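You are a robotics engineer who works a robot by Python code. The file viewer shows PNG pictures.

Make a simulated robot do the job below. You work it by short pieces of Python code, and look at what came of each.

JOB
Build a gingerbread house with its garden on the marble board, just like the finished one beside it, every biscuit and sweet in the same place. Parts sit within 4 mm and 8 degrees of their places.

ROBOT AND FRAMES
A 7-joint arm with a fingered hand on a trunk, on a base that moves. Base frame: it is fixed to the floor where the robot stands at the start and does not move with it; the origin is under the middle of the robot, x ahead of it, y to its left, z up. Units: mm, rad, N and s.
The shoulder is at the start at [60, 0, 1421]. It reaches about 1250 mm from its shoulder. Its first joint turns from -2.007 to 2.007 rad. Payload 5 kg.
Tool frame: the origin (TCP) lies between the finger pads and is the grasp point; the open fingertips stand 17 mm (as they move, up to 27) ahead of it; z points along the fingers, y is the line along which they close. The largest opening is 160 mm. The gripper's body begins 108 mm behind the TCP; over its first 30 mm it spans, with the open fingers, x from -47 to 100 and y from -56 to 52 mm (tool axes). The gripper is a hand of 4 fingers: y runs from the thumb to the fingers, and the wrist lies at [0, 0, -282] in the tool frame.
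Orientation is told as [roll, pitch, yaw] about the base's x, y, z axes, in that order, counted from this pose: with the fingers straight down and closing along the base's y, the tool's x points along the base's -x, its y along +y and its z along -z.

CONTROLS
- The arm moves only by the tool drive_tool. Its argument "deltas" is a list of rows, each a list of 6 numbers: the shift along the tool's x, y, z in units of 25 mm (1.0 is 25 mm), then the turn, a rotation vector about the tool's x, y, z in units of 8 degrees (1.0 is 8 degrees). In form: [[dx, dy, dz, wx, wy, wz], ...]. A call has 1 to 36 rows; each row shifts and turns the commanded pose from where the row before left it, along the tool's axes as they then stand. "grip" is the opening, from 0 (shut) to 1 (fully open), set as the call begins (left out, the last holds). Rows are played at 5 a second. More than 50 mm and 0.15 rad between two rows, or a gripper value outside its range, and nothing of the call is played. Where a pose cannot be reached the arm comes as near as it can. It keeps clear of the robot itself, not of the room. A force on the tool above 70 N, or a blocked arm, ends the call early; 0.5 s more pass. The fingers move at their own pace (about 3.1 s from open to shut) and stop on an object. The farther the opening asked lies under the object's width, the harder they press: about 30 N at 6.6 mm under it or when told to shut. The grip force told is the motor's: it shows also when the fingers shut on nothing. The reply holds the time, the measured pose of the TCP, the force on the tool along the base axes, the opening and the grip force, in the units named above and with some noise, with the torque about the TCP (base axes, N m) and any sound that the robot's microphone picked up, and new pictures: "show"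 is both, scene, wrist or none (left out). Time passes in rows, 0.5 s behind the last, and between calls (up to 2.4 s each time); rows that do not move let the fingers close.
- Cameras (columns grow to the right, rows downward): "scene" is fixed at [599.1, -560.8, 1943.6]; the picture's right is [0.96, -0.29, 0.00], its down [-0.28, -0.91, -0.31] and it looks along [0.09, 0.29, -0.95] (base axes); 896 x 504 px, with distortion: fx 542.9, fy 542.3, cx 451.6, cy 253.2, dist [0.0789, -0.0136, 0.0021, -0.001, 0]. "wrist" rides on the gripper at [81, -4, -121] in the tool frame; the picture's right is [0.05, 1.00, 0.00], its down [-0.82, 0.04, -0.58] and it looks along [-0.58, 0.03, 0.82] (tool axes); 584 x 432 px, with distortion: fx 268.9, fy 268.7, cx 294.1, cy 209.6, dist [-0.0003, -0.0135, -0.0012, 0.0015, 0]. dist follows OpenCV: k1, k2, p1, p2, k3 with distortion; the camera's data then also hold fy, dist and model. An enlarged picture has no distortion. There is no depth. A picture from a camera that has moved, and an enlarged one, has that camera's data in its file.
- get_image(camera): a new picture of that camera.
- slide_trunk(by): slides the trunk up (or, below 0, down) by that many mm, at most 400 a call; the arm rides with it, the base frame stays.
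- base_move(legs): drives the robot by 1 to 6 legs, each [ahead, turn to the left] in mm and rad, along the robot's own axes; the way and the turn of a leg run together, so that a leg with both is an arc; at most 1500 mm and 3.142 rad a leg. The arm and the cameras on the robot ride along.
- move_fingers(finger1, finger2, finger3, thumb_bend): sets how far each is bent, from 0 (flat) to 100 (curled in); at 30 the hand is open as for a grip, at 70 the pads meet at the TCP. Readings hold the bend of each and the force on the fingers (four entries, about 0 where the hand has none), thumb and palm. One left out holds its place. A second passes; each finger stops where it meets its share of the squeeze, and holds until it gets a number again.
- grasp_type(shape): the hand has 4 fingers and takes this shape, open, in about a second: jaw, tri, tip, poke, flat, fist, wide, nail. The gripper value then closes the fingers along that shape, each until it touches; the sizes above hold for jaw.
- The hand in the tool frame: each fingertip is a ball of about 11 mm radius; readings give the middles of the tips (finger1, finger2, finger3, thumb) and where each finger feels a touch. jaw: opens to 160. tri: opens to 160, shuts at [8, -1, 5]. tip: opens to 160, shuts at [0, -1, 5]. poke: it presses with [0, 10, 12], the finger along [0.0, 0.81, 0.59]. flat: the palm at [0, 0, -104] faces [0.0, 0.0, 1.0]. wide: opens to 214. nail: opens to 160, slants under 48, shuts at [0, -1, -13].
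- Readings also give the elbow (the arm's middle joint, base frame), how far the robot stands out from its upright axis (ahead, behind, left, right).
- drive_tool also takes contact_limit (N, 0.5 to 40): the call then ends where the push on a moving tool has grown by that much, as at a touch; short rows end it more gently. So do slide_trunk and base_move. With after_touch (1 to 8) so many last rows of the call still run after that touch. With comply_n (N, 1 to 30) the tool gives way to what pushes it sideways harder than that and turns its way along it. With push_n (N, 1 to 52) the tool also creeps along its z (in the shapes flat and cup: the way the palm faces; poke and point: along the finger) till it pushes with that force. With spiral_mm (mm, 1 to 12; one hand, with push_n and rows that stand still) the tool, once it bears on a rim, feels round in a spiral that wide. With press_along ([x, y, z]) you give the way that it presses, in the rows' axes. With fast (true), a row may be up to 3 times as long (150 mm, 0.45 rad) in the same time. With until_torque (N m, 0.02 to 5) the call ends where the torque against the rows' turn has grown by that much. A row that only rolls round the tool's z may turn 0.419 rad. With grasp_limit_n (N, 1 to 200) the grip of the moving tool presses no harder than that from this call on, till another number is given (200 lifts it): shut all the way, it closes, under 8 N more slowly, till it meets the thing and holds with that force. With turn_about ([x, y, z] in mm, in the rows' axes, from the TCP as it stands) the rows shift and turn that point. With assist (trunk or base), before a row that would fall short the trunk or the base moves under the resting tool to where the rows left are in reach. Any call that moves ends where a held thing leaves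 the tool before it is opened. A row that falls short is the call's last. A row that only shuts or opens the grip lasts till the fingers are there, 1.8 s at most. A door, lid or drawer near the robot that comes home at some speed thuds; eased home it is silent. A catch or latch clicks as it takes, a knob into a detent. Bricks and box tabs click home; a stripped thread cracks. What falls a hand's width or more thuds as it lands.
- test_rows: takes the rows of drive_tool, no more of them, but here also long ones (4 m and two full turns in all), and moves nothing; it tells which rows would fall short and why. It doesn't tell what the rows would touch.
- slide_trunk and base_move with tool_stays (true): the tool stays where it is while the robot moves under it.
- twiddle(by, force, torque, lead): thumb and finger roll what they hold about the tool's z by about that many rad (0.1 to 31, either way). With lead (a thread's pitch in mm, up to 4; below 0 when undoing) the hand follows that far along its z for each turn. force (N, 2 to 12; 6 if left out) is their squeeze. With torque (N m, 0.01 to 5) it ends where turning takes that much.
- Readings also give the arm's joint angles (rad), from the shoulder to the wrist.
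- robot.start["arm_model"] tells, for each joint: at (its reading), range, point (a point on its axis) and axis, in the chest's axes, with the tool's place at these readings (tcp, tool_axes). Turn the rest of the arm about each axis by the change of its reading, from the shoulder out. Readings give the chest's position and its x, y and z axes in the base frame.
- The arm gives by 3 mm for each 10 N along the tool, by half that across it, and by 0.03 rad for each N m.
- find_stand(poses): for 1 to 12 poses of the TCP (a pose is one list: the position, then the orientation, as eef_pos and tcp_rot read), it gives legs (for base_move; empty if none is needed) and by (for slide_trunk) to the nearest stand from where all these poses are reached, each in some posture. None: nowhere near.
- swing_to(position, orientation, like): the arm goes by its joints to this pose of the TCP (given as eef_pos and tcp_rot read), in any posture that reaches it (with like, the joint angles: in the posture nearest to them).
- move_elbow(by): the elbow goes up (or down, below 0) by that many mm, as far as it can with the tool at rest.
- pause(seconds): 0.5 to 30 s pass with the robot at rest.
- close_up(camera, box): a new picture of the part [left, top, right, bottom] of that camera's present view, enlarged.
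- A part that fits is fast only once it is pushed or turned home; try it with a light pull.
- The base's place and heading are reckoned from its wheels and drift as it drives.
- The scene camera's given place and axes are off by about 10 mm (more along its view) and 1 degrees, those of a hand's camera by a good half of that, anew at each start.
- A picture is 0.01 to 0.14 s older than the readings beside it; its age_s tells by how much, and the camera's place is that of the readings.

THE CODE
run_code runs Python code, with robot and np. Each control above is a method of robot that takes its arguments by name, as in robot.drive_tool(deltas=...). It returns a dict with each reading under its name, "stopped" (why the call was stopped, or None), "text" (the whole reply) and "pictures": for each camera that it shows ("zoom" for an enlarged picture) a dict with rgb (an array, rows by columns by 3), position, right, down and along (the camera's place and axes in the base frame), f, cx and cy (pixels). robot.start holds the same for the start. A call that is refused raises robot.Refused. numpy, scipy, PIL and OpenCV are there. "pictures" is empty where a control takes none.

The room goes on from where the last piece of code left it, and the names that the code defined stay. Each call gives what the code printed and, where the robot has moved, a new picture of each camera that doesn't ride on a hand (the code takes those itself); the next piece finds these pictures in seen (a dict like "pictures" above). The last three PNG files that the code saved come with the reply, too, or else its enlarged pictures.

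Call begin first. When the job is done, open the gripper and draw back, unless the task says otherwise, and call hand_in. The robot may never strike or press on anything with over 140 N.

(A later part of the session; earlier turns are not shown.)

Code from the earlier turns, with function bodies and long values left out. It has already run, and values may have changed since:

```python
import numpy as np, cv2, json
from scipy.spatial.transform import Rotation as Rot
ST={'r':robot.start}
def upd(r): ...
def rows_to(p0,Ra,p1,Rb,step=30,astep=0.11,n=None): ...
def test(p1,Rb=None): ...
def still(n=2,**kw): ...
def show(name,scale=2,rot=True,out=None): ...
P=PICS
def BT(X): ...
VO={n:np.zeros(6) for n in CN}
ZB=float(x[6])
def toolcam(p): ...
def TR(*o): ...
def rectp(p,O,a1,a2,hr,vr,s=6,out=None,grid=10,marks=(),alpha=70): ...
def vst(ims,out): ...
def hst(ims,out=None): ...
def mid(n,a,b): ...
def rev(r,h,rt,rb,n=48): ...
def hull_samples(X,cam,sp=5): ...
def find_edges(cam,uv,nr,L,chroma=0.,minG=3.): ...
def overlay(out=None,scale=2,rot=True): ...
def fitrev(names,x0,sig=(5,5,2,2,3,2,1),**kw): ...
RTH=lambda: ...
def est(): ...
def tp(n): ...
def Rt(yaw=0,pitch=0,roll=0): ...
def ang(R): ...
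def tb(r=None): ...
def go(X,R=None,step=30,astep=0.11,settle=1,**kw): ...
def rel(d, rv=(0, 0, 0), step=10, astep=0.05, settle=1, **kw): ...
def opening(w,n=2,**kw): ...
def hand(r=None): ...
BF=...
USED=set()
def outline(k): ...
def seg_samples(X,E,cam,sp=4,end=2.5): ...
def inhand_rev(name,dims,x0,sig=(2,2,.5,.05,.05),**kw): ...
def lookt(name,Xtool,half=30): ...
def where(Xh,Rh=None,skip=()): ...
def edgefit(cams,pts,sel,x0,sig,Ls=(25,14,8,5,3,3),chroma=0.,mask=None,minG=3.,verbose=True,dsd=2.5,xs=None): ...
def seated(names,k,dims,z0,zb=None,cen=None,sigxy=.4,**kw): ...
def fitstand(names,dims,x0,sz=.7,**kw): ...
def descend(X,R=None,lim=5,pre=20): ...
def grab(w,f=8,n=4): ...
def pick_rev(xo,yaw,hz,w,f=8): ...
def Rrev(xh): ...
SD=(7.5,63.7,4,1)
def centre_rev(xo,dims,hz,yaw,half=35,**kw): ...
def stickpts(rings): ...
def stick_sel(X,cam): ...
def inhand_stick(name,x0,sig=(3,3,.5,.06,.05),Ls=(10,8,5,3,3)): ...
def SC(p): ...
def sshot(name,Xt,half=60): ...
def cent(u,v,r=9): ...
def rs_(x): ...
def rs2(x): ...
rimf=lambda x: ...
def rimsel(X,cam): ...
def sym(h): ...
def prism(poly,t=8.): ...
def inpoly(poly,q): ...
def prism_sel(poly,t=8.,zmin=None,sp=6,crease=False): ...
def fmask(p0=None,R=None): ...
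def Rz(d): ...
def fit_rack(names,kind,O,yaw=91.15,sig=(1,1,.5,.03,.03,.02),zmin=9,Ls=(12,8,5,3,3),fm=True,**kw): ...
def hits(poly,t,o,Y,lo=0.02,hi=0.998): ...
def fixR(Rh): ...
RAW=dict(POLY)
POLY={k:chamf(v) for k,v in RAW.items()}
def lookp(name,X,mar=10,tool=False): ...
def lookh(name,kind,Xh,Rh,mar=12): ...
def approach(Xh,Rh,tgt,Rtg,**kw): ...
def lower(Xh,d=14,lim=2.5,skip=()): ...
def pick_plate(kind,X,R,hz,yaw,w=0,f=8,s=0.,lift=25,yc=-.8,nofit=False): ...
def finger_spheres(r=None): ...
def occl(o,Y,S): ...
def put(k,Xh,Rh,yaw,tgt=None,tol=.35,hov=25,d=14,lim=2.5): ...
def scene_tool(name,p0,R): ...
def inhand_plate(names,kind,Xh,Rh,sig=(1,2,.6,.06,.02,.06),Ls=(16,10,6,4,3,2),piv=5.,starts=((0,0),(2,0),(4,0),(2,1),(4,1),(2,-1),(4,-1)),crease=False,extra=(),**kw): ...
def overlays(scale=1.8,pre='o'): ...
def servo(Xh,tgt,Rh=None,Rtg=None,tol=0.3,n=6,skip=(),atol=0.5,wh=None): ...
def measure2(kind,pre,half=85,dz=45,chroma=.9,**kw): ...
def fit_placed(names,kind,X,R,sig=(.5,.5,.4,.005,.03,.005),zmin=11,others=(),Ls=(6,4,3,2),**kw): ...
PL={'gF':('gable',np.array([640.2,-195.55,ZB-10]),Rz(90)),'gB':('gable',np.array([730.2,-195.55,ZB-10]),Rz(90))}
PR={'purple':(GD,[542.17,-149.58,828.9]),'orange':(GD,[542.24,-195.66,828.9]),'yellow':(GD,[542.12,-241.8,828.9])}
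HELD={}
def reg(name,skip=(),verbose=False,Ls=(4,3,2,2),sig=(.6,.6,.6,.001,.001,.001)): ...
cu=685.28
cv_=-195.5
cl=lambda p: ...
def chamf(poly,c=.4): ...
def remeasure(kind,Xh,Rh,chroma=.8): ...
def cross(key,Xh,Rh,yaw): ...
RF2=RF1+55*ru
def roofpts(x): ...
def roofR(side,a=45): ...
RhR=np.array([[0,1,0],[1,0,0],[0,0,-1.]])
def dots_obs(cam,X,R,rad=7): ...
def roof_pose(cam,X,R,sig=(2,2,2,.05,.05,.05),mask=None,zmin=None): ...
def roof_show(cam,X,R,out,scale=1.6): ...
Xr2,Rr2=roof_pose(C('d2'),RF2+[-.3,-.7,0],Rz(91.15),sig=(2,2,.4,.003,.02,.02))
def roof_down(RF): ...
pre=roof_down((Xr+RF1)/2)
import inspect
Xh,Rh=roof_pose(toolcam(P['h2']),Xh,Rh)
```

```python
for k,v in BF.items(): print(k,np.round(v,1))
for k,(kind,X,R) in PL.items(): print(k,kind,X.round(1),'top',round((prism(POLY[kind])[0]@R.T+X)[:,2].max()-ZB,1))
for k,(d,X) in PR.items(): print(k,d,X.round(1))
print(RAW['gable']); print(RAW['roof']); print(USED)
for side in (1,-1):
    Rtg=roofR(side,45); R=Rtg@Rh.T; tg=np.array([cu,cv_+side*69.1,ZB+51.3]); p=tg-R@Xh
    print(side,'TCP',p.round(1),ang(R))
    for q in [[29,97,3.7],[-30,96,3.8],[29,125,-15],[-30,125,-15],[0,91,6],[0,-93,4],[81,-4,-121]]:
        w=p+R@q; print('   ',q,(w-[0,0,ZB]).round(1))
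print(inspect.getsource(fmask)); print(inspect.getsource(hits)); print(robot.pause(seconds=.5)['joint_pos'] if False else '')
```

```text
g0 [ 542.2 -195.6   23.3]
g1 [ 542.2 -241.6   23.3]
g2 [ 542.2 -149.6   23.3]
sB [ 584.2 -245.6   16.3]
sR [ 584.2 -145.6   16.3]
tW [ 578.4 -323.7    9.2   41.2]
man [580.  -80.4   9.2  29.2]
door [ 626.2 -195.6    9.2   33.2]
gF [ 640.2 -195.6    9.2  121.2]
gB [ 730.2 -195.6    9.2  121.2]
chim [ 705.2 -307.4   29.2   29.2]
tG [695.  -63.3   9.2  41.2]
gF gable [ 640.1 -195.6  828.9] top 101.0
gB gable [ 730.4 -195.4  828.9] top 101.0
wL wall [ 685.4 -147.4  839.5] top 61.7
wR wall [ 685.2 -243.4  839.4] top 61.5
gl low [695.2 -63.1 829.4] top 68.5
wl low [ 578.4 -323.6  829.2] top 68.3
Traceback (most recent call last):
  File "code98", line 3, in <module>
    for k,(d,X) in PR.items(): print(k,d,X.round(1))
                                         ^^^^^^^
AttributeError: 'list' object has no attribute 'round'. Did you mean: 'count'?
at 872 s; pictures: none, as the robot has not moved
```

```python
for k,(d,X) in PR.items(): print(k,d,np.round(X,1))
print(RAW['gable']); print(RAW['roof']); print(USED)
for side in (1,-1):
    Rtg=roofR(side,45); R=Rtg@Rh.T; tg=np.array([cu,cv_+side*69.1,ZB+51.3]); p=tg-R@Xh
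    print(side,'TCP',p.round(1),ang(R))
    for q in [[29,97,3.7],[-30,96,3.8],[29,125,-15],[-30,125,-15],[0,91,6],[0,-93,4],[81,-4,-121]]:
        w=p+R@q; print('   ',q,(w-[0,0,ZB]).round(1))
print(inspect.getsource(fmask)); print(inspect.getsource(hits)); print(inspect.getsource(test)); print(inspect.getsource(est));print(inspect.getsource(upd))
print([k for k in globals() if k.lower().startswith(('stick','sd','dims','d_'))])
```

```text
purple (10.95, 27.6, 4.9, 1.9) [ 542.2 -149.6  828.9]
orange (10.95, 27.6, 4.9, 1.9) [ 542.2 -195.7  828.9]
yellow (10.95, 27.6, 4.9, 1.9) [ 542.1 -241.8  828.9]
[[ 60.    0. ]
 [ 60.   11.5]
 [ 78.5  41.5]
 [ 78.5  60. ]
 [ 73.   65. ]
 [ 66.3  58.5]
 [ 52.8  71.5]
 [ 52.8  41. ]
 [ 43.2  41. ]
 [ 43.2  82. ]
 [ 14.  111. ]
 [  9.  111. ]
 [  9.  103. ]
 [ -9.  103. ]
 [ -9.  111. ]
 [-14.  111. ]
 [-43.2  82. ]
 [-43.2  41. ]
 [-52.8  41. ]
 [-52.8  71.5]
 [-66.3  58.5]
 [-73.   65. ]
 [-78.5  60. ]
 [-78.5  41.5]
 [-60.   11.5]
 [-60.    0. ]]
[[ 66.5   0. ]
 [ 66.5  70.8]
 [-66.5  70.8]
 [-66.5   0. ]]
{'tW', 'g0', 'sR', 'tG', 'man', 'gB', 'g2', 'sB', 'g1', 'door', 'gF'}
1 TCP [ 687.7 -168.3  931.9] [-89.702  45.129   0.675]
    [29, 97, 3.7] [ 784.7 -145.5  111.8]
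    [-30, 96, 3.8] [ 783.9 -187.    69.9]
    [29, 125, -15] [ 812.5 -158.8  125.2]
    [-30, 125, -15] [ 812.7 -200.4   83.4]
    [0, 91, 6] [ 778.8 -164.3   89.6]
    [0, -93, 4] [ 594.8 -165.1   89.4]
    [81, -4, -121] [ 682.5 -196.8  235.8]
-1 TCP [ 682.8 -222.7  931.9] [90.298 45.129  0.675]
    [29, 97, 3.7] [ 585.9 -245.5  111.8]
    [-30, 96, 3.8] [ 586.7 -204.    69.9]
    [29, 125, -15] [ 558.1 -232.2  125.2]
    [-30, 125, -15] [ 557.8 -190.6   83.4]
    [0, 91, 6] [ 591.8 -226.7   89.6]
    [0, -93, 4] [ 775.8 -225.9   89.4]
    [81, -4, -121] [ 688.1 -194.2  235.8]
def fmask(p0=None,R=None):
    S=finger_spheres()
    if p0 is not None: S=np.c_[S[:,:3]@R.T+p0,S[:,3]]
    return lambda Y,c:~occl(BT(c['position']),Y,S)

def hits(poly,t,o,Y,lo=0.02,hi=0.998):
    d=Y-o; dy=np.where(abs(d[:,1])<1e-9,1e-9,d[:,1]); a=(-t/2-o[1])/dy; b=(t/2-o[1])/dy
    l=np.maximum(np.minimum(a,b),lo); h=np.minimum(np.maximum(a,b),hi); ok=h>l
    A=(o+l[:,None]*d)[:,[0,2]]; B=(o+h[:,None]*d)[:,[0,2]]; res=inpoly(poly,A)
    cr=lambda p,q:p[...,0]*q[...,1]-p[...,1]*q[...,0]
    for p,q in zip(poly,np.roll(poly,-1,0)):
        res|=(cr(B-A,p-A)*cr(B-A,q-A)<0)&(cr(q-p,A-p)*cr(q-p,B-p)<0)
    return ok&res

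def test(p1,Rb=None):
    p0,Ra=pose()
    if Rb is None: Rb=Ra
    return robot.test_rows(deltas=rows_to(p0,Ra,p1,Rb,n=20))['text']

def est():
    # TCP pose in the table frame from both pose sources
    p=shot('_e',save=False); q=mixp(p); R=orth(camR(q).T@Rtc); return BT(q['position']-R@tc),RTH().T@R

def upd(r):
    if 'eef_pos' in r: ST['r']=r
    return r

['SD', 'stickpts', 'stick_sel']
at 872 s; pictures: none, as the robot has not moved
```

```python
print(SD)
POLY['roof']
HELD.update(kind='roof',X=Xh,R=Rh)
go([660,-640,1050],Rt(1.15),step=15)
go([680,-420,1050],Rt(-90),step=15,astep=.08); tb()
side=1; Rtg=roofR(side,44); tg=np.array([cu,cv_+side*69.1,ZB+51.3]); R=Rtg@Rh.T
go(tg+[0,-60,120]-R@Xh,R,step=15,astep=.05,settle=2); tb(); hand()
lookh('h2','roof',Xh,Rh); Xh2,Rh2=roof_pose(toolcam(P['h2']),Xh,Rh); print(Xh2,np.degrees(Rot.from_matrix(Rh2@RhR.T).as_rotvec())); roof_show(toolcam(P['h2']),Xh2,Rh2,'o1')
show('h2_f',out='o2',scale=1.6)
```

```text
(7.5, 63.7, 4, 1)
t 877.9 T [ 679.9 -420.  1049.1] ypr [-90.   -0.2  -0.2] F [-1.1 -0.7  0.3] w 133.3 gf 12.6 stop None 
t 881.6 T [ 687.  -226.5 1053.6] ypr [-89.3  44.    1. ] F [ 0.2 -0.1 -0.6] w 133.3 gf 12.2 stop None 
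   tips [[28.9, 93.9, 3.6], [0.2, 70.8, 7.2], [-30.1, 93.8, 5.2], [0.8, -78.4, 4.6]] touch [None, [-0.1, 63.0, 7.3], None, [-0.1, -71.6, 5.5]] ff [0.0, 9.2, 0.0, 0.0, 9.2, 0.0]
  dots 10 res 0.13 X [-1.5   -4.771 59.475] turn [ 0.078 -1.526 -0.109]
[-1.5   -4.771 59.475] [ 0.539 -1.656  0.107]
at 882 s; pictures: scene, o1.png, o2.png
```

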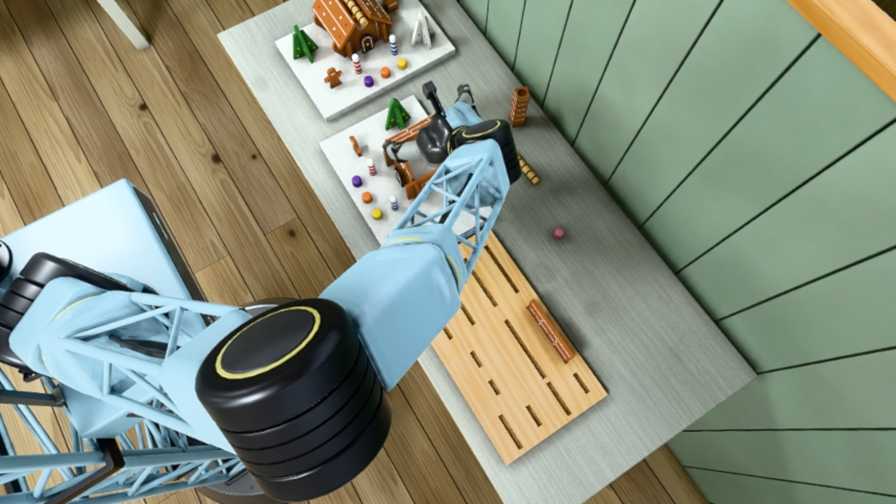

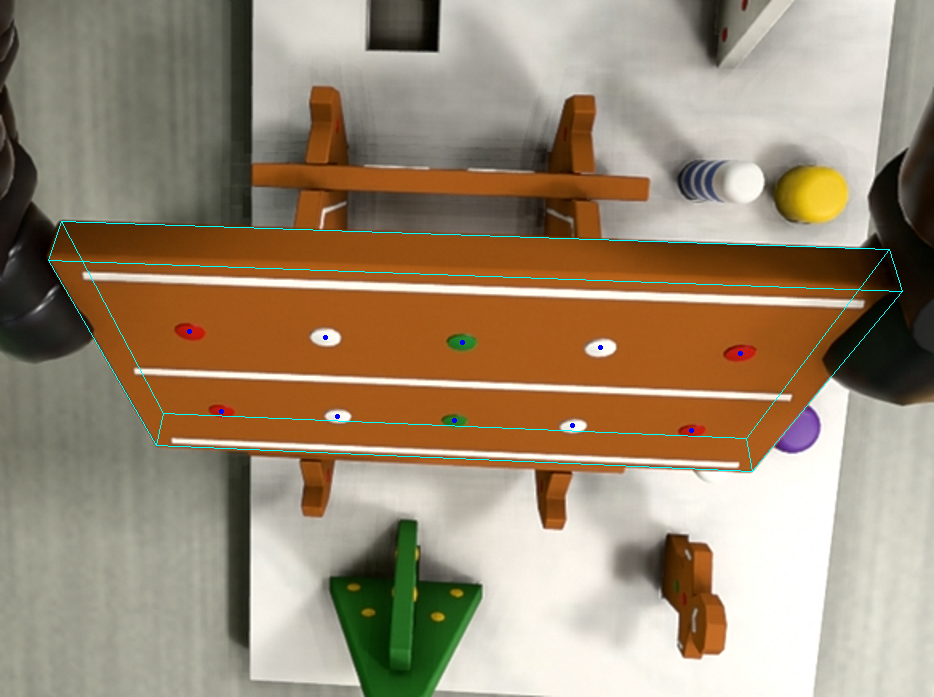

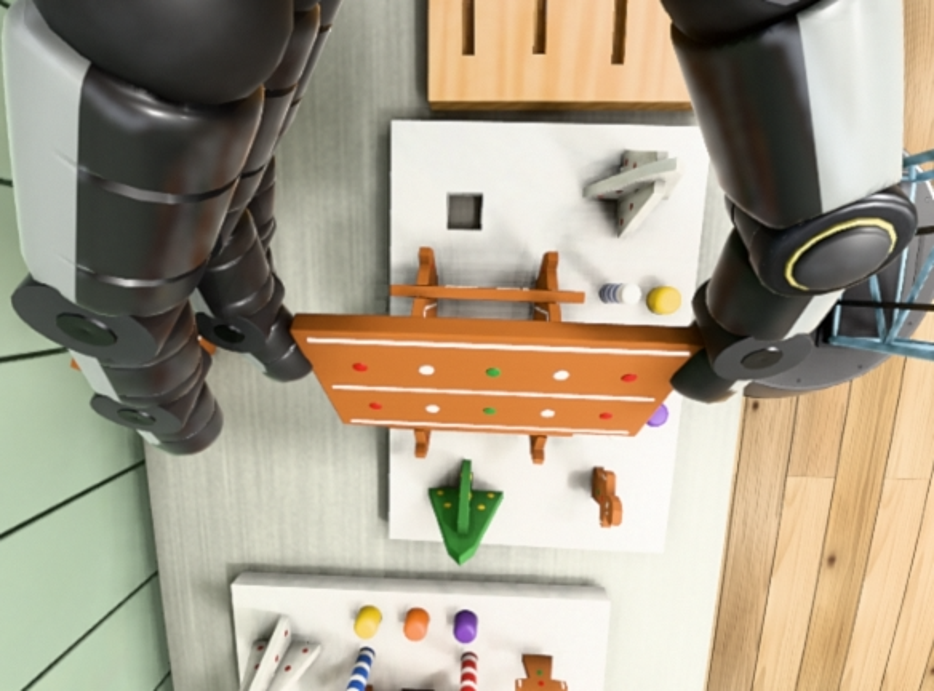

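```python
Xh,Rh=Xh2,Rh2
def whereR(X_,R_,skip=()):
    global Xh,Rh
    lookh('h2','roof',Xh,Rh); Xh,Rh=roof_pose(toolcam(P['h2']),Xh,Rh); HELD.update(kind='roof',X=Xh,R=Rh)
    p0,R=reg('h2_f'); return p0+R@Xh,R@Rh,p0
HELD.update(kind='roof',X=Xh,R=Rh)
approach(Xh,Rh,tg+[0,-3,22],Rtg,step=15); tb()
X,Ro,p0=servo(Xh,tg+[0,-1,12],Rh,Rtg,tol=.5,n=2,atol=.6,wh=whereR); tb(); hand()
overlay(out='o2',scale=1.6); roof_show(toolcam(P['h2']),Xh,Rh,'o1'); print(VO['h2_f'])
```

```text
t 883.8 T [ 690.  -169.7  954.8] ypr [-90.4  45.7   0.1] F [ 0.  -1.  -0.2] w 133.3 gf 12.5 stop None 
  dots 10 res 0.12 X [-1.839 -4.757 59.448] turn [-0.    -0.378 -0.009]
  err [-0.05 -1.    9.29] rot [-0.29  0.33 -0.1 ] n 140
  dots 10 res 0.14 X [-1.863 -4.758 59.511] turn [-0.01  -0.018 -0.007]
  err [-0.11 -0.86  0.03] rot [-0.34  0.26 -0.09] n 167
  dots 10 res 0.13 X [-1.883 -4.738 59.445] turn [-0.015 -0.034 -0.012]
  err [-0.2  -0.84  0.08] rot [-0.39  0.3  -0.07] n 163
t 885.5 T [ 689.8 -169.6  945.9] ypr [-90.3  45.6   0.1] F [ 0.3  0.2 -0.5] w 133.3 gf 12.2 stop None 
   tips [[28.9, 93.9, 3.6], [0.2, 70.8, 7.2], [-30.1, 93.8, 5.2], [0.8, -78.4, 4.6]] touch [None, [0.5, 62.4, 6.7], None, [-1.1, -70.4, 4.7]] ff [0.1, 9.3, 0.1, 0.1, 9.2, 0.0]
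[-0.08   0.649 -0.37  -0.001 -0.    -0.   ]
at 886 s; pictures: scene, o2.png, o1.png
```

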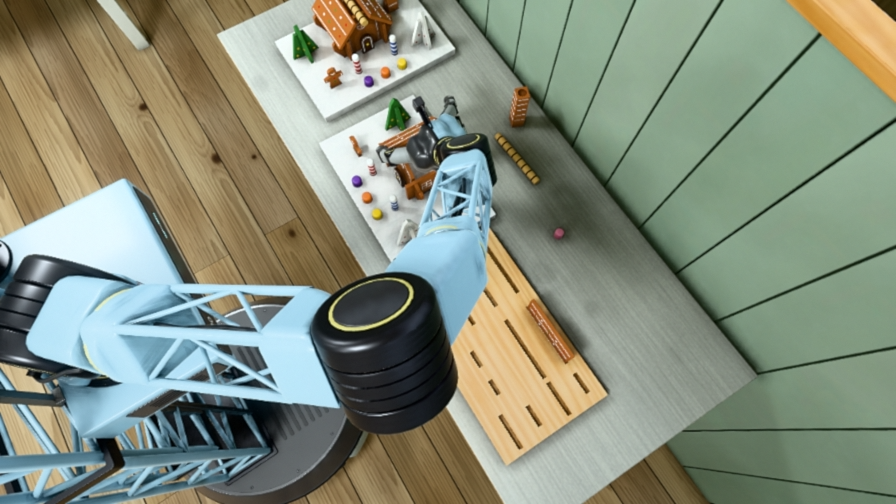

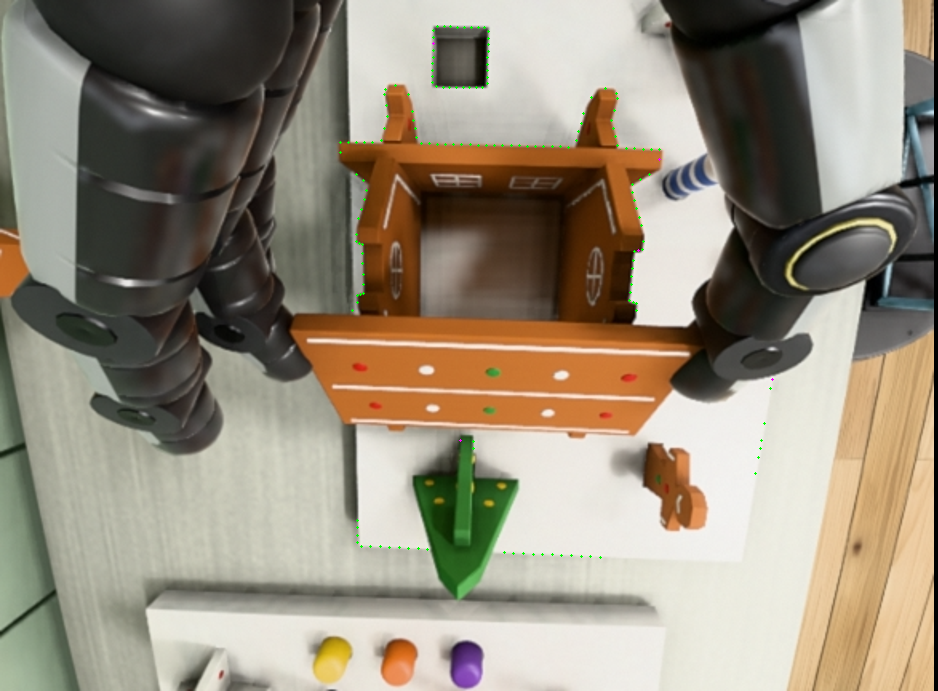

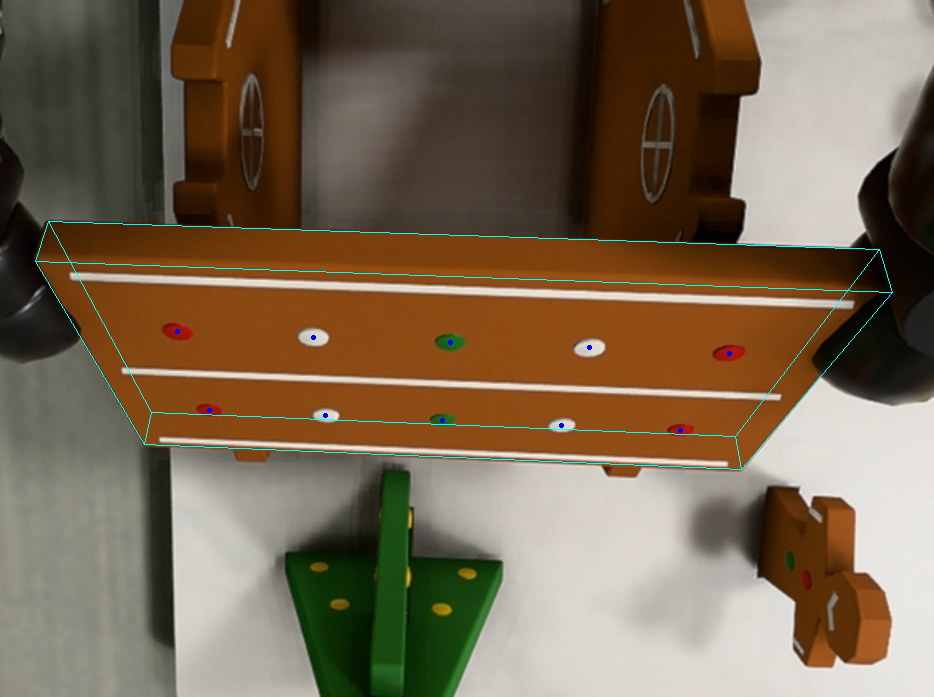

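```python
Rtg=roofR(side,44.5)
X,Ro,p0=servo(Xh,tg+[0,-.3,4],Rh,Rtg,tol=.5,n=2,atol=.5,wh=whereR); tb()
r=rel([0,0,-6],step=1,contact_limit=2.0); tb(); hand(); print(r['wrist_torque'])
X,Ro,p0=whereR(0,0); print('err',X-tg,np.degrees(Rot.from_matrix(Ro@roofR(side,45).T).as_rotvec()))
roof_show(toolcam(P['h2']),Xh,Rh,'o1')
```

```text
dots 10 res 0.14 X [-1.871 -4.75  59.515] turn [0.012 0.029 0.008]
  err [-0.2  -1.48  8.04] rot [-0.86  0.31 -0.07] n 170
  dots 10 res 0.13 X [-1.927 -4.747 59.459] turn [-0.008 -0.063 -0.01 ]
  err [-0.08  0.61 -0.44] rot [-0.21 -0.14 -0.02] n 186
  dots 10 res 0.13 X [-1.92  -4.756 59.52 ] turn [0.018 0.018 0.011]
  err [1.13 0.03 0.36] rot [-0.21 -0.15 -0.07] n 179
t 887.3 T [ 690.  -167.5  937.9] ypr [-89.7  46.4   0.9] F [0.1 0.7 0.7] w 133.3 gf 11.8 stop None 
t 888.9 T [ 691.4 -167.6  934.4] ypr [-89.7  46.4   0.7] F [-0.9 -0.4  2. ] w 133.1 gf 12.6 stop stopped in row 6: the force on the tool changed by as much as was asked; the commanded pose now lies on the row's line, as far along as the tool got 
   tips [[28.9, 93.9, 3.6], [0.2, 70.8, 7.2], [-30.1, 93.8, 5.2], [0.8, -78.4, 4.6]] touch [None, [0.0, 62.6, 6.9], None, [-0.8, -70.8, 5.0]] ff [0.0, 9.1, 0.1, 0.0, 9.3, 0.0]
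[0.03, 0.03, 0.02]
  dots 10 res 0.13 X [-1.379 -4.801 59.28 ] turn [0.055 0.424 0.01 ]
err [ 0.64  -0.437  1.801] [-0.263 -0.093  0.014]
at 889 s; pictures: scene, o1.png
```

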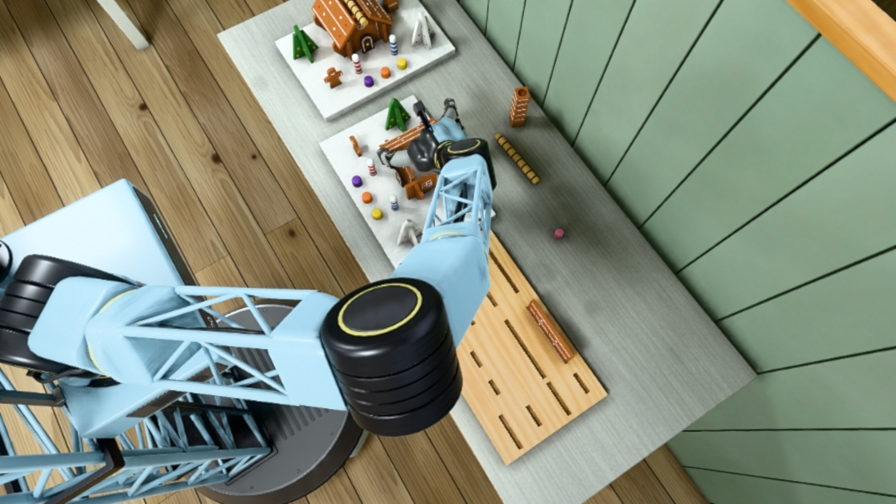

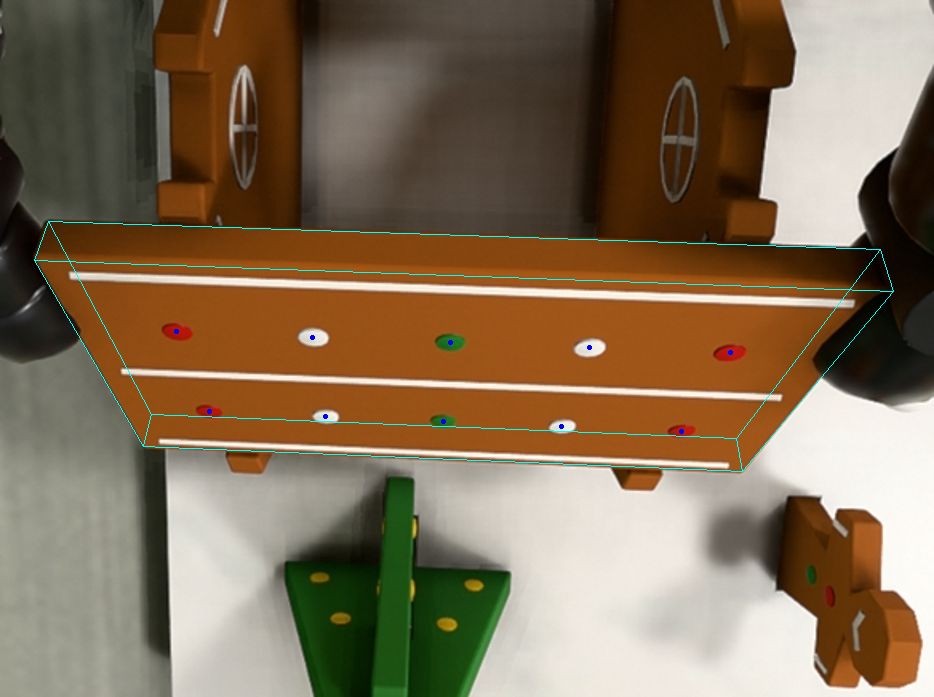

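```python
print(robot.pause(seconds=.6)['wrist_force'] if 'wrist_force' in ST['r'] else [k for k in ST['r']])
r=rel([-0.4,2.0,-1.6],step=.6,contact_limit=1.5); tb(); hand(); print(r['wrist_torque'])
X,Ro,p0=whereR(0,0); print('err',X-tg,np.degrees(Rot.from_matrix(Ro@roofR(side,45).T).as_rotvec()))
r=still(4); tb()
```

```text
['stopped', 'text', 'clock', 'eef_pos', 'tcp_rot', 'force', 'wrist_torque', 'grip_width', 'gripper_force', 'shape', 'bend', 'finger forces', 'fingertips', 'touch', 'joint angles', 'elbow', "joints allow a turn about the tool's z of", 'trunk travel left (down, up)', 'robot x, y, heading', 'stands out', 'chest position', 'chest axes', 'stopped in row 6', 'pictures']
t 890.3 T [ 691.1 -167.5  934.5] ypr [-89.7  46.4   0.7] F [-0.6 -1.1  1.6] w 133.1 gf 11.9 stop stopped in row 4: the force on the tool changed by as much as was asked; the commanded pose now lies on the row's line, as far along as the tool got 
   tips [[28.9, 93.9, 3.6], [0.2, 70.8, 7.2], [-30.1, 93.8, 5.2], [0.8, -78.4, 4.6]] touch [None, [0.6, 63.6, 6.5], None, [-0.3, -71.1, 4.9]] ff [0.1, 9.3, 0.0, 0.0, 9.1, 0.0]
[-0.02, 0.01, 0.02]
  dots 10 res 0.13 X [-1.434 -4.742 59.249] turn [-0.05  -0.02  -0.027]
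err [ 0.399 -0.474  1.67 ] [-0.279 -0.106 -0.008]
t 891.1 T [ 691.1 -167.5  934.5] ypr [-89.7  46.4   0.7] F [ 0.6 -1.5  1.2] w 133.1 gf 12.0 stop None
at 891 s; pictures: scene, 1204_zoom.png
```

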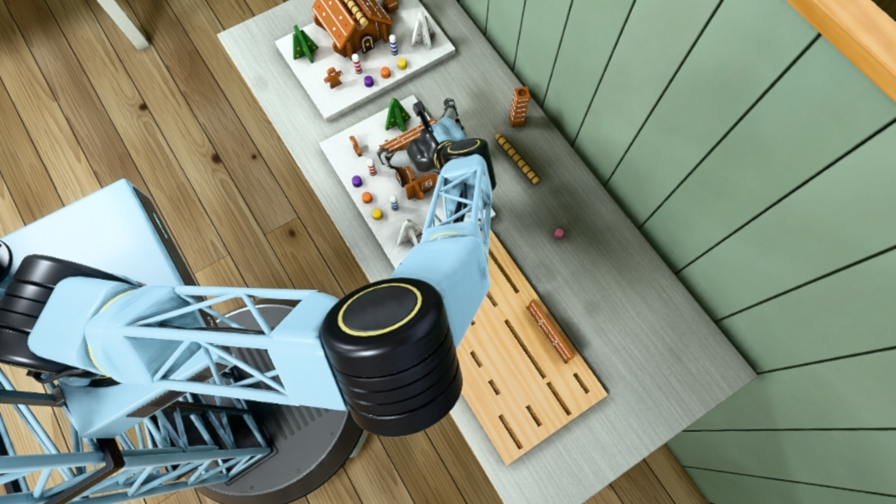

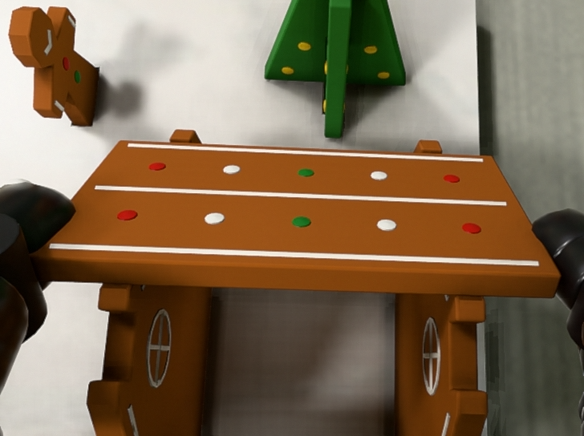

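```python
r=opening(156,4); tb(); hand()
X,Ro,p0=whereR(0,0); print('err',X-tg,np.degrees(Rot.from_matrix(Ro@roofR(side,45).T).as_rotvec()))
roof_show(toolcam(P['h2']),Xh,Rh,'o1')
```

```text
t 893.6 T [ 691.1 -167.3  934.2] ypr [-89.7  46.4   0.7] F [ 0.5 -0.6  0.7] w 155.7 gf 0.0 stop None 
   tips [[30.2, 125.0, -15.1], [0.0, 88.6, 5.4], [-30.2, 125.3, -15.3], [0.0, -91.2, 4.4]] touch None ff [0.1, 0.0, 0.0, 0.1, 0.0, 0.1]
  dots 10 res 0.13 X [-1.314 -4.697 58.955] turn [ 0.141  0.02  -0.044]
err [ 0.45  -0.407  1.702] [-0.273 -0.1    0.075]
at 894 s; pictures: scene, o1.png
```

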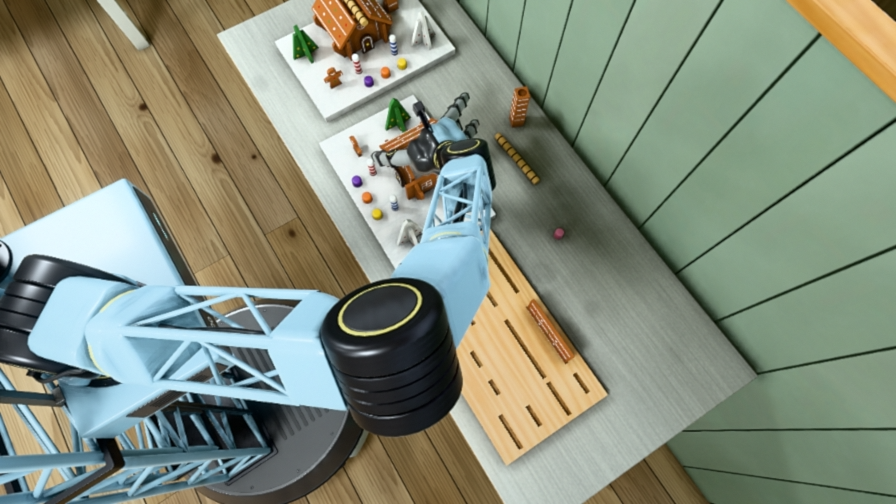

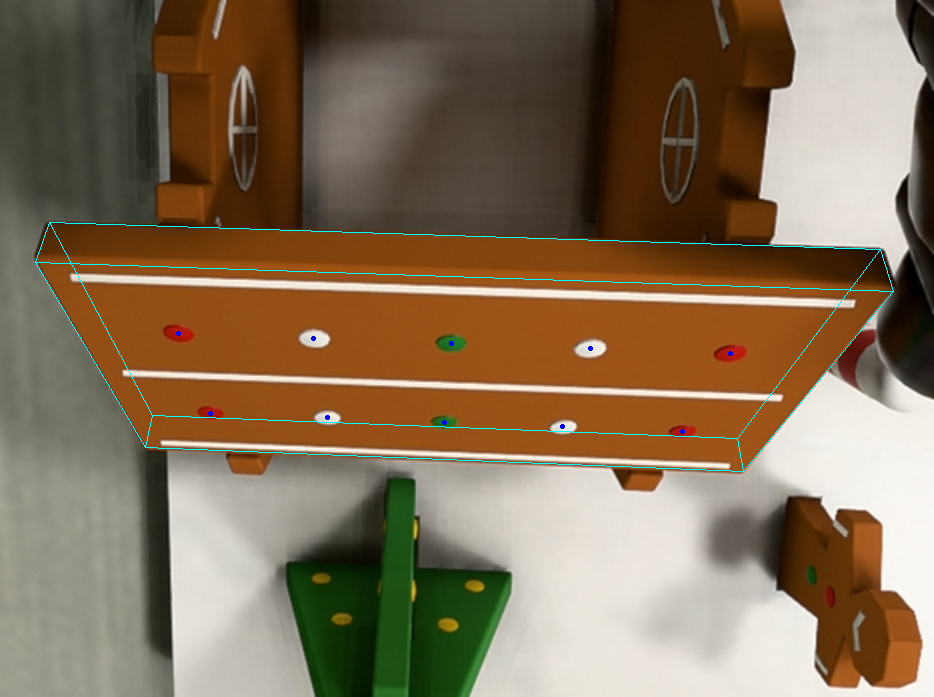

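```python
ROOF={1:(X.copy(),Ro.copy())}; HELD.clear()
r=rel([-2,-20,28],step=4,settle=0,contact_limit=3); tb()
r=rel([0,-40,90],step=15); tb()
go([690,-330,1060],Rt(-90),step=15,astep=.08)
go([700,-640,1030],Rt(1.15),step=25,astep=.1); tb()
print(RF2, Xr2)
opening(152,3)
sshot('s1',[cu,cv_,ZB+50],140); show('s1',out='o2',scale=1)
```

```text
t 895.9 T [ 688.5 -188.3  961.9] ypr [-89.7  46.4   0.9] F [-0.5  0.3 -0.8] w 155.7 gf 0.1 stop None 
t 897.7 T [ 688.9 -228.5 1053. ] ypr [-89.7  46.4   0.9] F [0.2 0.1 0.2] w 155.7 gf 0.1 stop None 
t 904.0 T [ 700.2 -640.3 1029.2] ypr [ 1.5 -0.1  0.5] F [ 0.5  0.3 -0.4] w 155.7 gf 0.1 stop None 
[ 710.985 -650.967  829.5  ] [ 711.189 -651.807  829.62 ]
at 906 s; pictures: scene, o2.png
```

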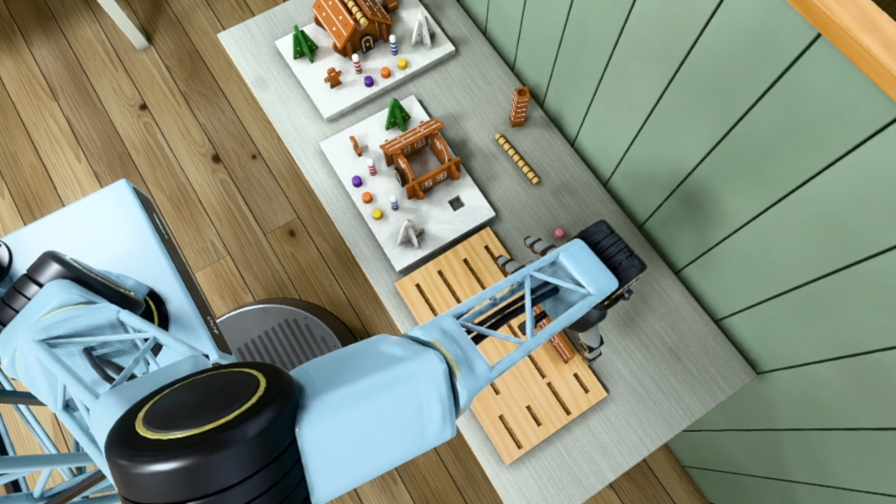

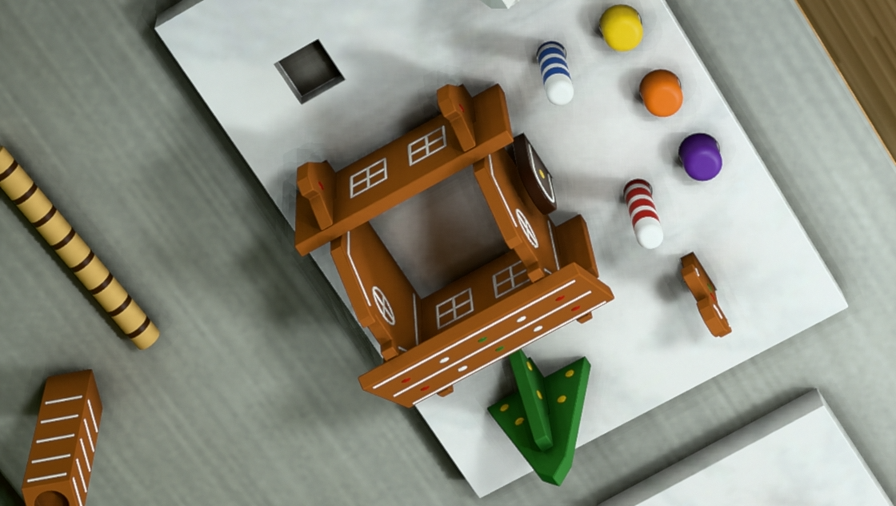

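```python
pre=roof_down(RF2); tb(); hand(); print(pre)
```

```text
t 910.3 T [ 711.6 -650.6  889.6] ypr [ 1.  -0.3  0.2] F [ 0.8 -0.5  0. ] w 153.6 gf 0.1 stop None 
  dots 10 res 0.1 X [ 711.674 -651.689  829.582] turn [-0.003 -0.334 -0.121]
  in tool [ 0.848 -1.027 -2.075] [ 0.231 -0.076 -0.108]
  dots 10 res 0.1 X [ 711.003 -651.359  829.523] turn [-0.01  -0.317 -0.088]
  in tool [ 0.425  0.073 -2.318] [ 0.24  -0.065 -0.117]
t 911.1 T [ 711.4 -651.4  889.3] ypr [ 1.  -0.3  0.2] F [-0.3  0.6 -0.1] w 153.6 gf 0.1 stop None 
   tips [[30.0, 124.5, -15.3], [0.1, 86.2, 7.6], [-30.3, 125.3, -16.1], [-0.6, -88.8, 5.6]] touch None ff [0.0, 0.0, 0.0, 0.1, 0.0, 0.0]
(array([ 0.355, -0.186, 59.682]), array([[ 0.002,  1.   ,  0.001],
       [ 1.   , -0.002,  0.004],
       [ 0.004,  0.001, -1.   ]]))
at 911 s; pictures: scene, o1.png
```

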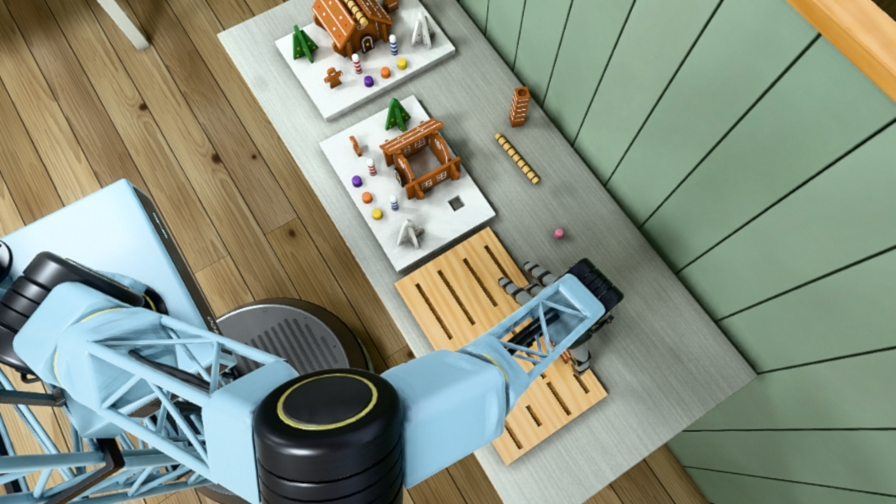

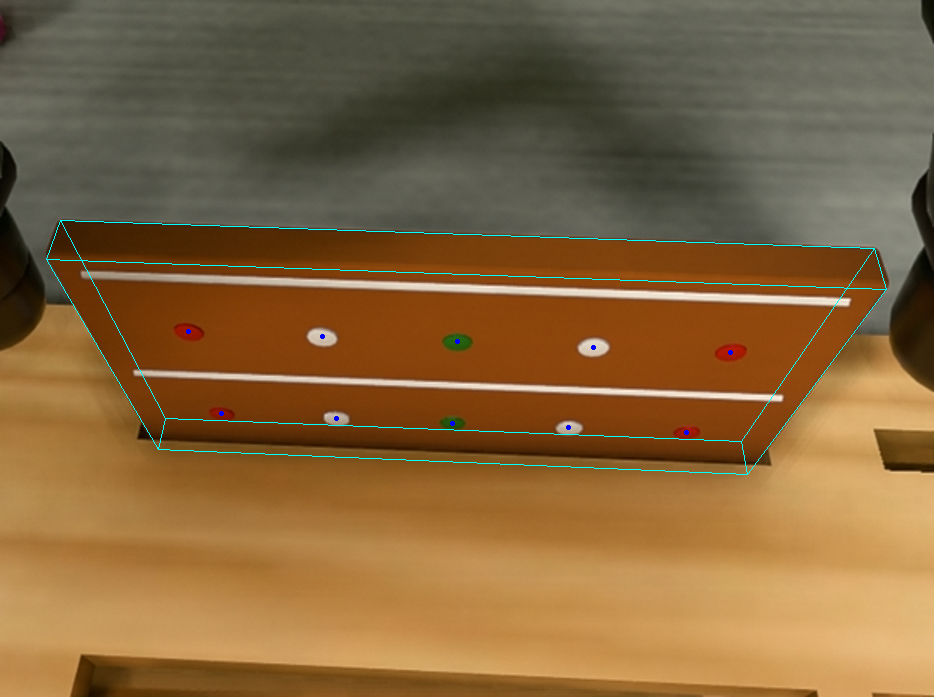

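```python
r=grab(118,12,5)
lookh('h2','roof',*pre); Xh,Rh=roof_pose(toolcam(P['h2']),*pre); print(Xh,np.degrees(Rot.from_matrix(Rh@RhR.T).as_rotvec()))
ff=r['finger forces']; print(ff)
if 130<r['grip_width']<136:
    r=rel([0,0,14],step=2,settle=1); tb()
    r=rel([0,0,70],step=8,settle=2); tb(); hand()
    lookh('h2','roof',Xh,Rh); Xh,Rh=roof_pose(toolcam(P['h2']),Xh,Rh); print(Xh,np.degrees(Rot.from_matrix(Rh@RhR.T).as_rotvec()))
roof_show(toolcam(P['h2']),Xh,Rh,'o1')
print(ST['r']['joint angles'], ST['r']["joints allow a turn about the tool's z of"])
```

```text
t 913.8 T [ 711.4 -651.2  889.1] ypr [ 1.  -0.3  0.2] F [ 0.1  0.7 -0.3] w 133.4 gf 12.6 stop None 
   tips [[30.0, 94.0, 3.8], [-0.3, 73.1, 7.4], [-29.8, 93.4, 3.8], [0.3, -79.0, 5.2]] touch [None, [-0.1, 64.5, 6.3], None, [0.3, -68.8, 4.7]] ff [0.0, 10.3, 0.0, 0.0, 9.9, 0.0]
  dots 10 res 0.1 X [ 0.204 -2.429 59.037] turn [ 0.329 -0.122 -0.002]
[ 0.204 -2.429 59.037] [ 0.569 -0.187 -0.119]
[0.0, 10.3, 0.0, 0.0, 9.9, 0.0]
t 915.5 T [ 711.2 -651.5  904. ] ypr [ 1.  -0.3  0.2] F [-0.3 -0.7 -0.3] w 133.5 gf 11.6 stop None 
t 917.8 T [ 710.  -651.3  973.5] ypr [ 1.  -0.3  0.2] F [-0.1 -0.3 -0.2] w 133.5 gf 12.5 stop None 
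   tips [[30.0, 94.0, 3.8], [-0.3, 73.1, 7.4], [-29.8, 93.4, 3.8], [0.3, -79.0, 5.2]] touch [None, [0.2, 65.5, 7.3], None, [0.2, -69.2, 4.6]] ff [0.1, 10.2, 0.0, 0.0, 10.3, 0.0]
  dots 10 res 0.1 X [ 0.168 -2.56  59.047] turn [ 0.023 -0.059 -0.021]
[ 0.168 -2.56  59.047] [ 0.591 -0.245 -0.14 ]
[1.086, 0.913, 0.846, 1.686, -0.822, 0.934, -1.475] [5.76, -1.745]
at 918 s; pictures: scene, o1.png
```

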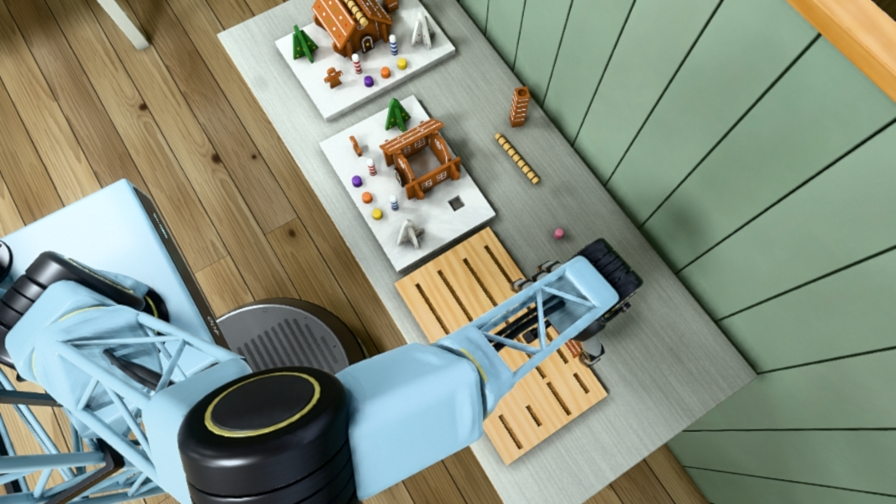

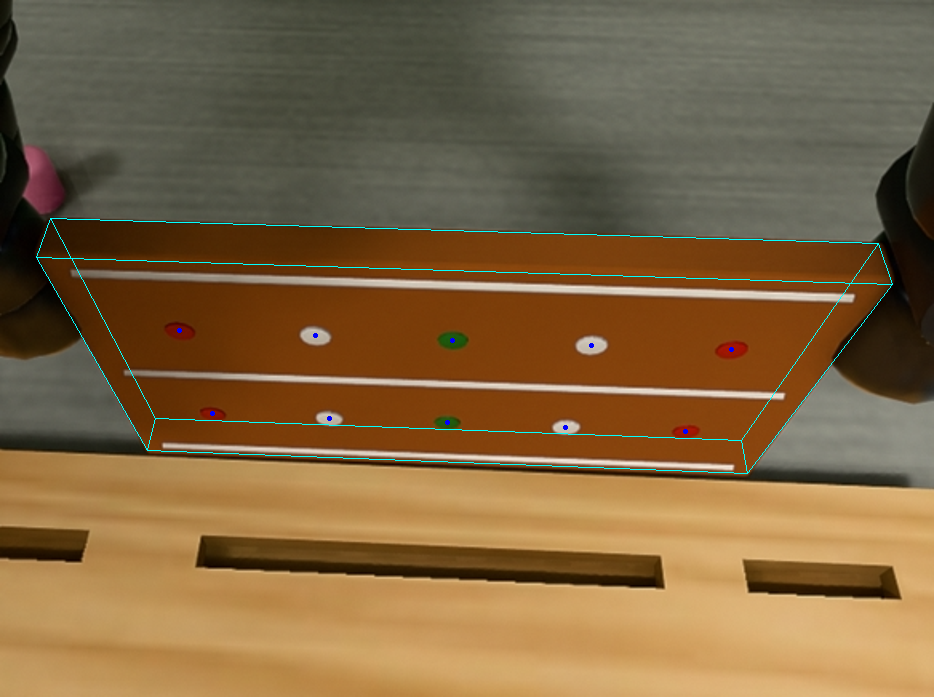

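```python
HELD.update(kind='roof',X=Xh,R=Rh)
PL['rL']=('roof',*ROOF[1])
go([700,-620,1060],Rt(1.15),step=15)
go([685,-300,1070],Rt(30),step=20,astep=.08); tb(); print(ST['r']['joint angles'])
side=-1; Rtg=roofR(side,42.5); tg=np.array([cu,cv_+side*69.1,ZB+51.3]); R=Rtg@Rh.T
p0,Ra=est(); pA=tg+[0,20,120]-R@Xh; pB=tg-R@Xh
rows=rows_to(p0,Ra,pA,R,n=20)+rows_to(pA,R,pB,R,n=8)
print(robot.test_rows(deltas=rows)['text'])
```

```text
t 923.6 T [ 684.5 -298.5 1069.5] ypr [30.4 -0.2 -0.2] F [ 0.4  0.6 -0.3] w 133.5 gf 11.9 stop None 
[0.801, 0.714, 1.093, 1.955, -0.784, 0.972, -1.396]
every row is in reach
fingertips at the last pose, as now bent (base frame): [[634.0, -90.0, 951.0], [649.0, -65.0, 928.0], [623.0, -47.0, 910.0], [796.0, -27.0, 929.0]]
at 924 s; pictures: scene
```

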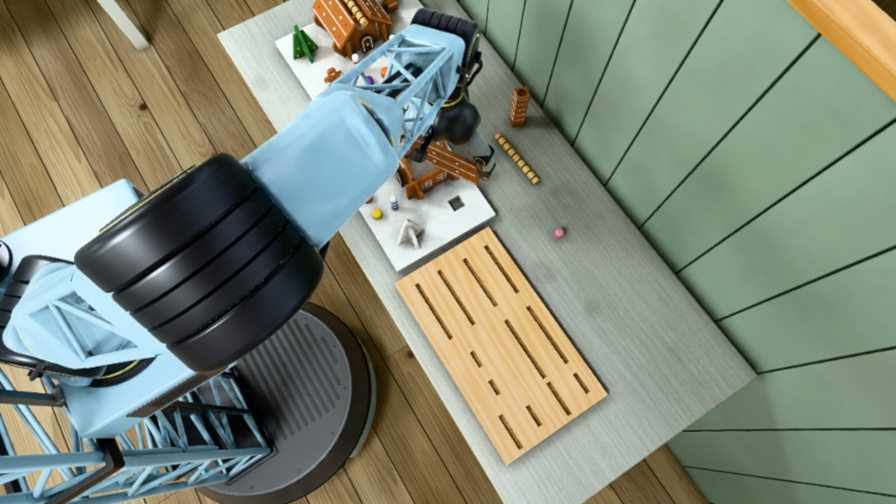

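```python
Rtg=roofR(side,44); R=Rtg@Rh.T
go(tg+[0,20,120]-R@Xh,R,step=15,astep=.06,settle=2); tb(); hand(); print(ST['r']['joint angles'],BT(np.array(ST['r']['elbow'])))
X,Ro,p0=whereR(0,0); print('err',X-tg,np.degrees(Rot.from_matrix(Ro@roofR(side,45).T).as_rotvec()),reg.n)
overlay(out='o2',scale=1.6)
```

```text
t 928.5 T [ 685.  -203.9 1051.7] ypr [89.5 44.1  0.3] F [-0.4 -0.3 -0.5] w 132.2 gf 11.9 stop None 
   tips [[30.0, 94.0, 3.8], [-0.4, 72.8, 6.5], [-29.8, 93.4, 3.8], [-0.4, -78.5, 4.8]] touch [None, [-0.6, 64.8, 5.6], None, [-0.3, -69.2, 4.3]] ff [0.0, 11.0, 0.0, 0.0, 11.0, 0.0]
[0.164, 0.901, 0.892, 1.768, -1.155, 1.646, -1.902] [ 498.664 -346.061 1509.2  ]
  dots 10 res 0.14 X [-1.203 -2.112 58.896] turn [-0.162 -1.357 -0.019]
err [  0.296  19.913 118.977] [ 2.503  0.004 -0.353] 128
at 929 s; pictures: scene, o2.png
```

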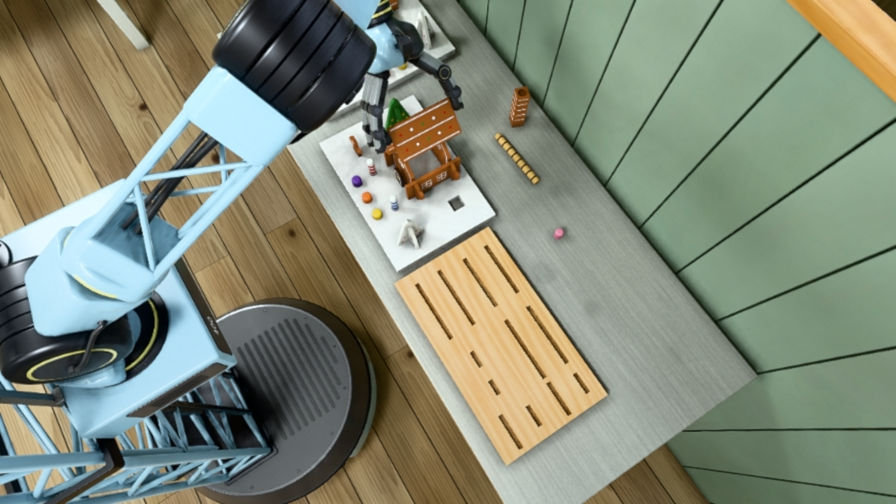

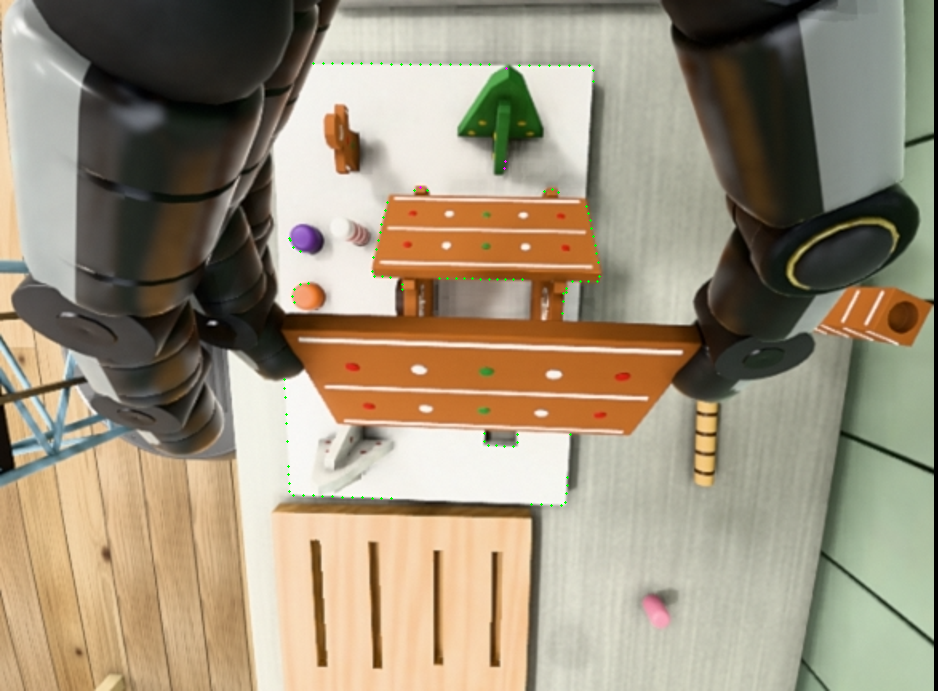

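```python
tg=np.array([cu,cv_+side*68.7,ZB+53.0]); Rtg=roofR(side,44.5); R=Rtg@Rh.T; pB=tg-R@Xh
S=finger_spheres(); W=S[:,:3]@R.T+pB; L=(W-ROOF[1][0])@ROOF[1][1]; d=np.linalg.norm(np.maximum(abs(L-[0,0,35.4])-[66.5,4,35.4],0),axis=1)-S[:,3]
i=np.argsort(d)[:4]; print(np.c_[S[i],d[i]].round(1))
approach(Xh,Rh,tg+[0,2,45],Rtg,step=15); tb()
X,Ro,p0=servo(Xh,tg+[0,0,12],Rh,Rtg,tol=.6,n=2,atol=.6,wh=whereR); tb(); hand()
overlay(out='o2',scale=1.6); print(VO['h2_f'])
```

```text
[[-29.8  76.9 -46.3  12.8  -0.2]
 [-29.8  74.1 -53.1  13.    1.1]
 [-29.8  74.1 -53.1  13.    1.1]
 [-29.8  79.6 -39.4  12.6   2.2]]
t 930.3 T [ 682.2 -220.1  978.8] ypr [89.9 46.   0.3] F [-0.2  0.1 -0.8] w 132.2 gf 11.7 stop None 
  dots 10 res 0.15 X [-1.357 -2.127 58.854] turn [ 0.023 -0.185  0.009]
  err [-1.81  3.41 32.7 ] rot [ 0.32 -0.05  0.11] n 107
  dots 10 res 0.15 X [-1.423 -2.114 58.837] turn [-0.013 -0.085 -0.02 ]
  err [ 0.22  0.34 -0.23] rot [ 0.39 -0.07  0.12] n 126
t 932.2 T [ 683.7 -223.1  946.2] ypr [89.9 46.   0.3] F [ 0.7  0.1 -0.8] w 132.2 gf 11.7 stop None 
   tips [[30.0, 94.0, 3.8], [-0.4, 72.8, 6.5], [-29.8, 93.4, 3.8], [-0.4, -78.5, 4.8]] touch [None, [-0.5, 64.5, 6.6], None, [0.5, -69.8, 5.2]] ff [0.1, 11.0, 0.0, 0.0, 11.0, 0.1]
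[-0.188  0.517 -0.488 -0.001  0.001 -0.   ]
at 932 s; pictures: scene, o2.png
```

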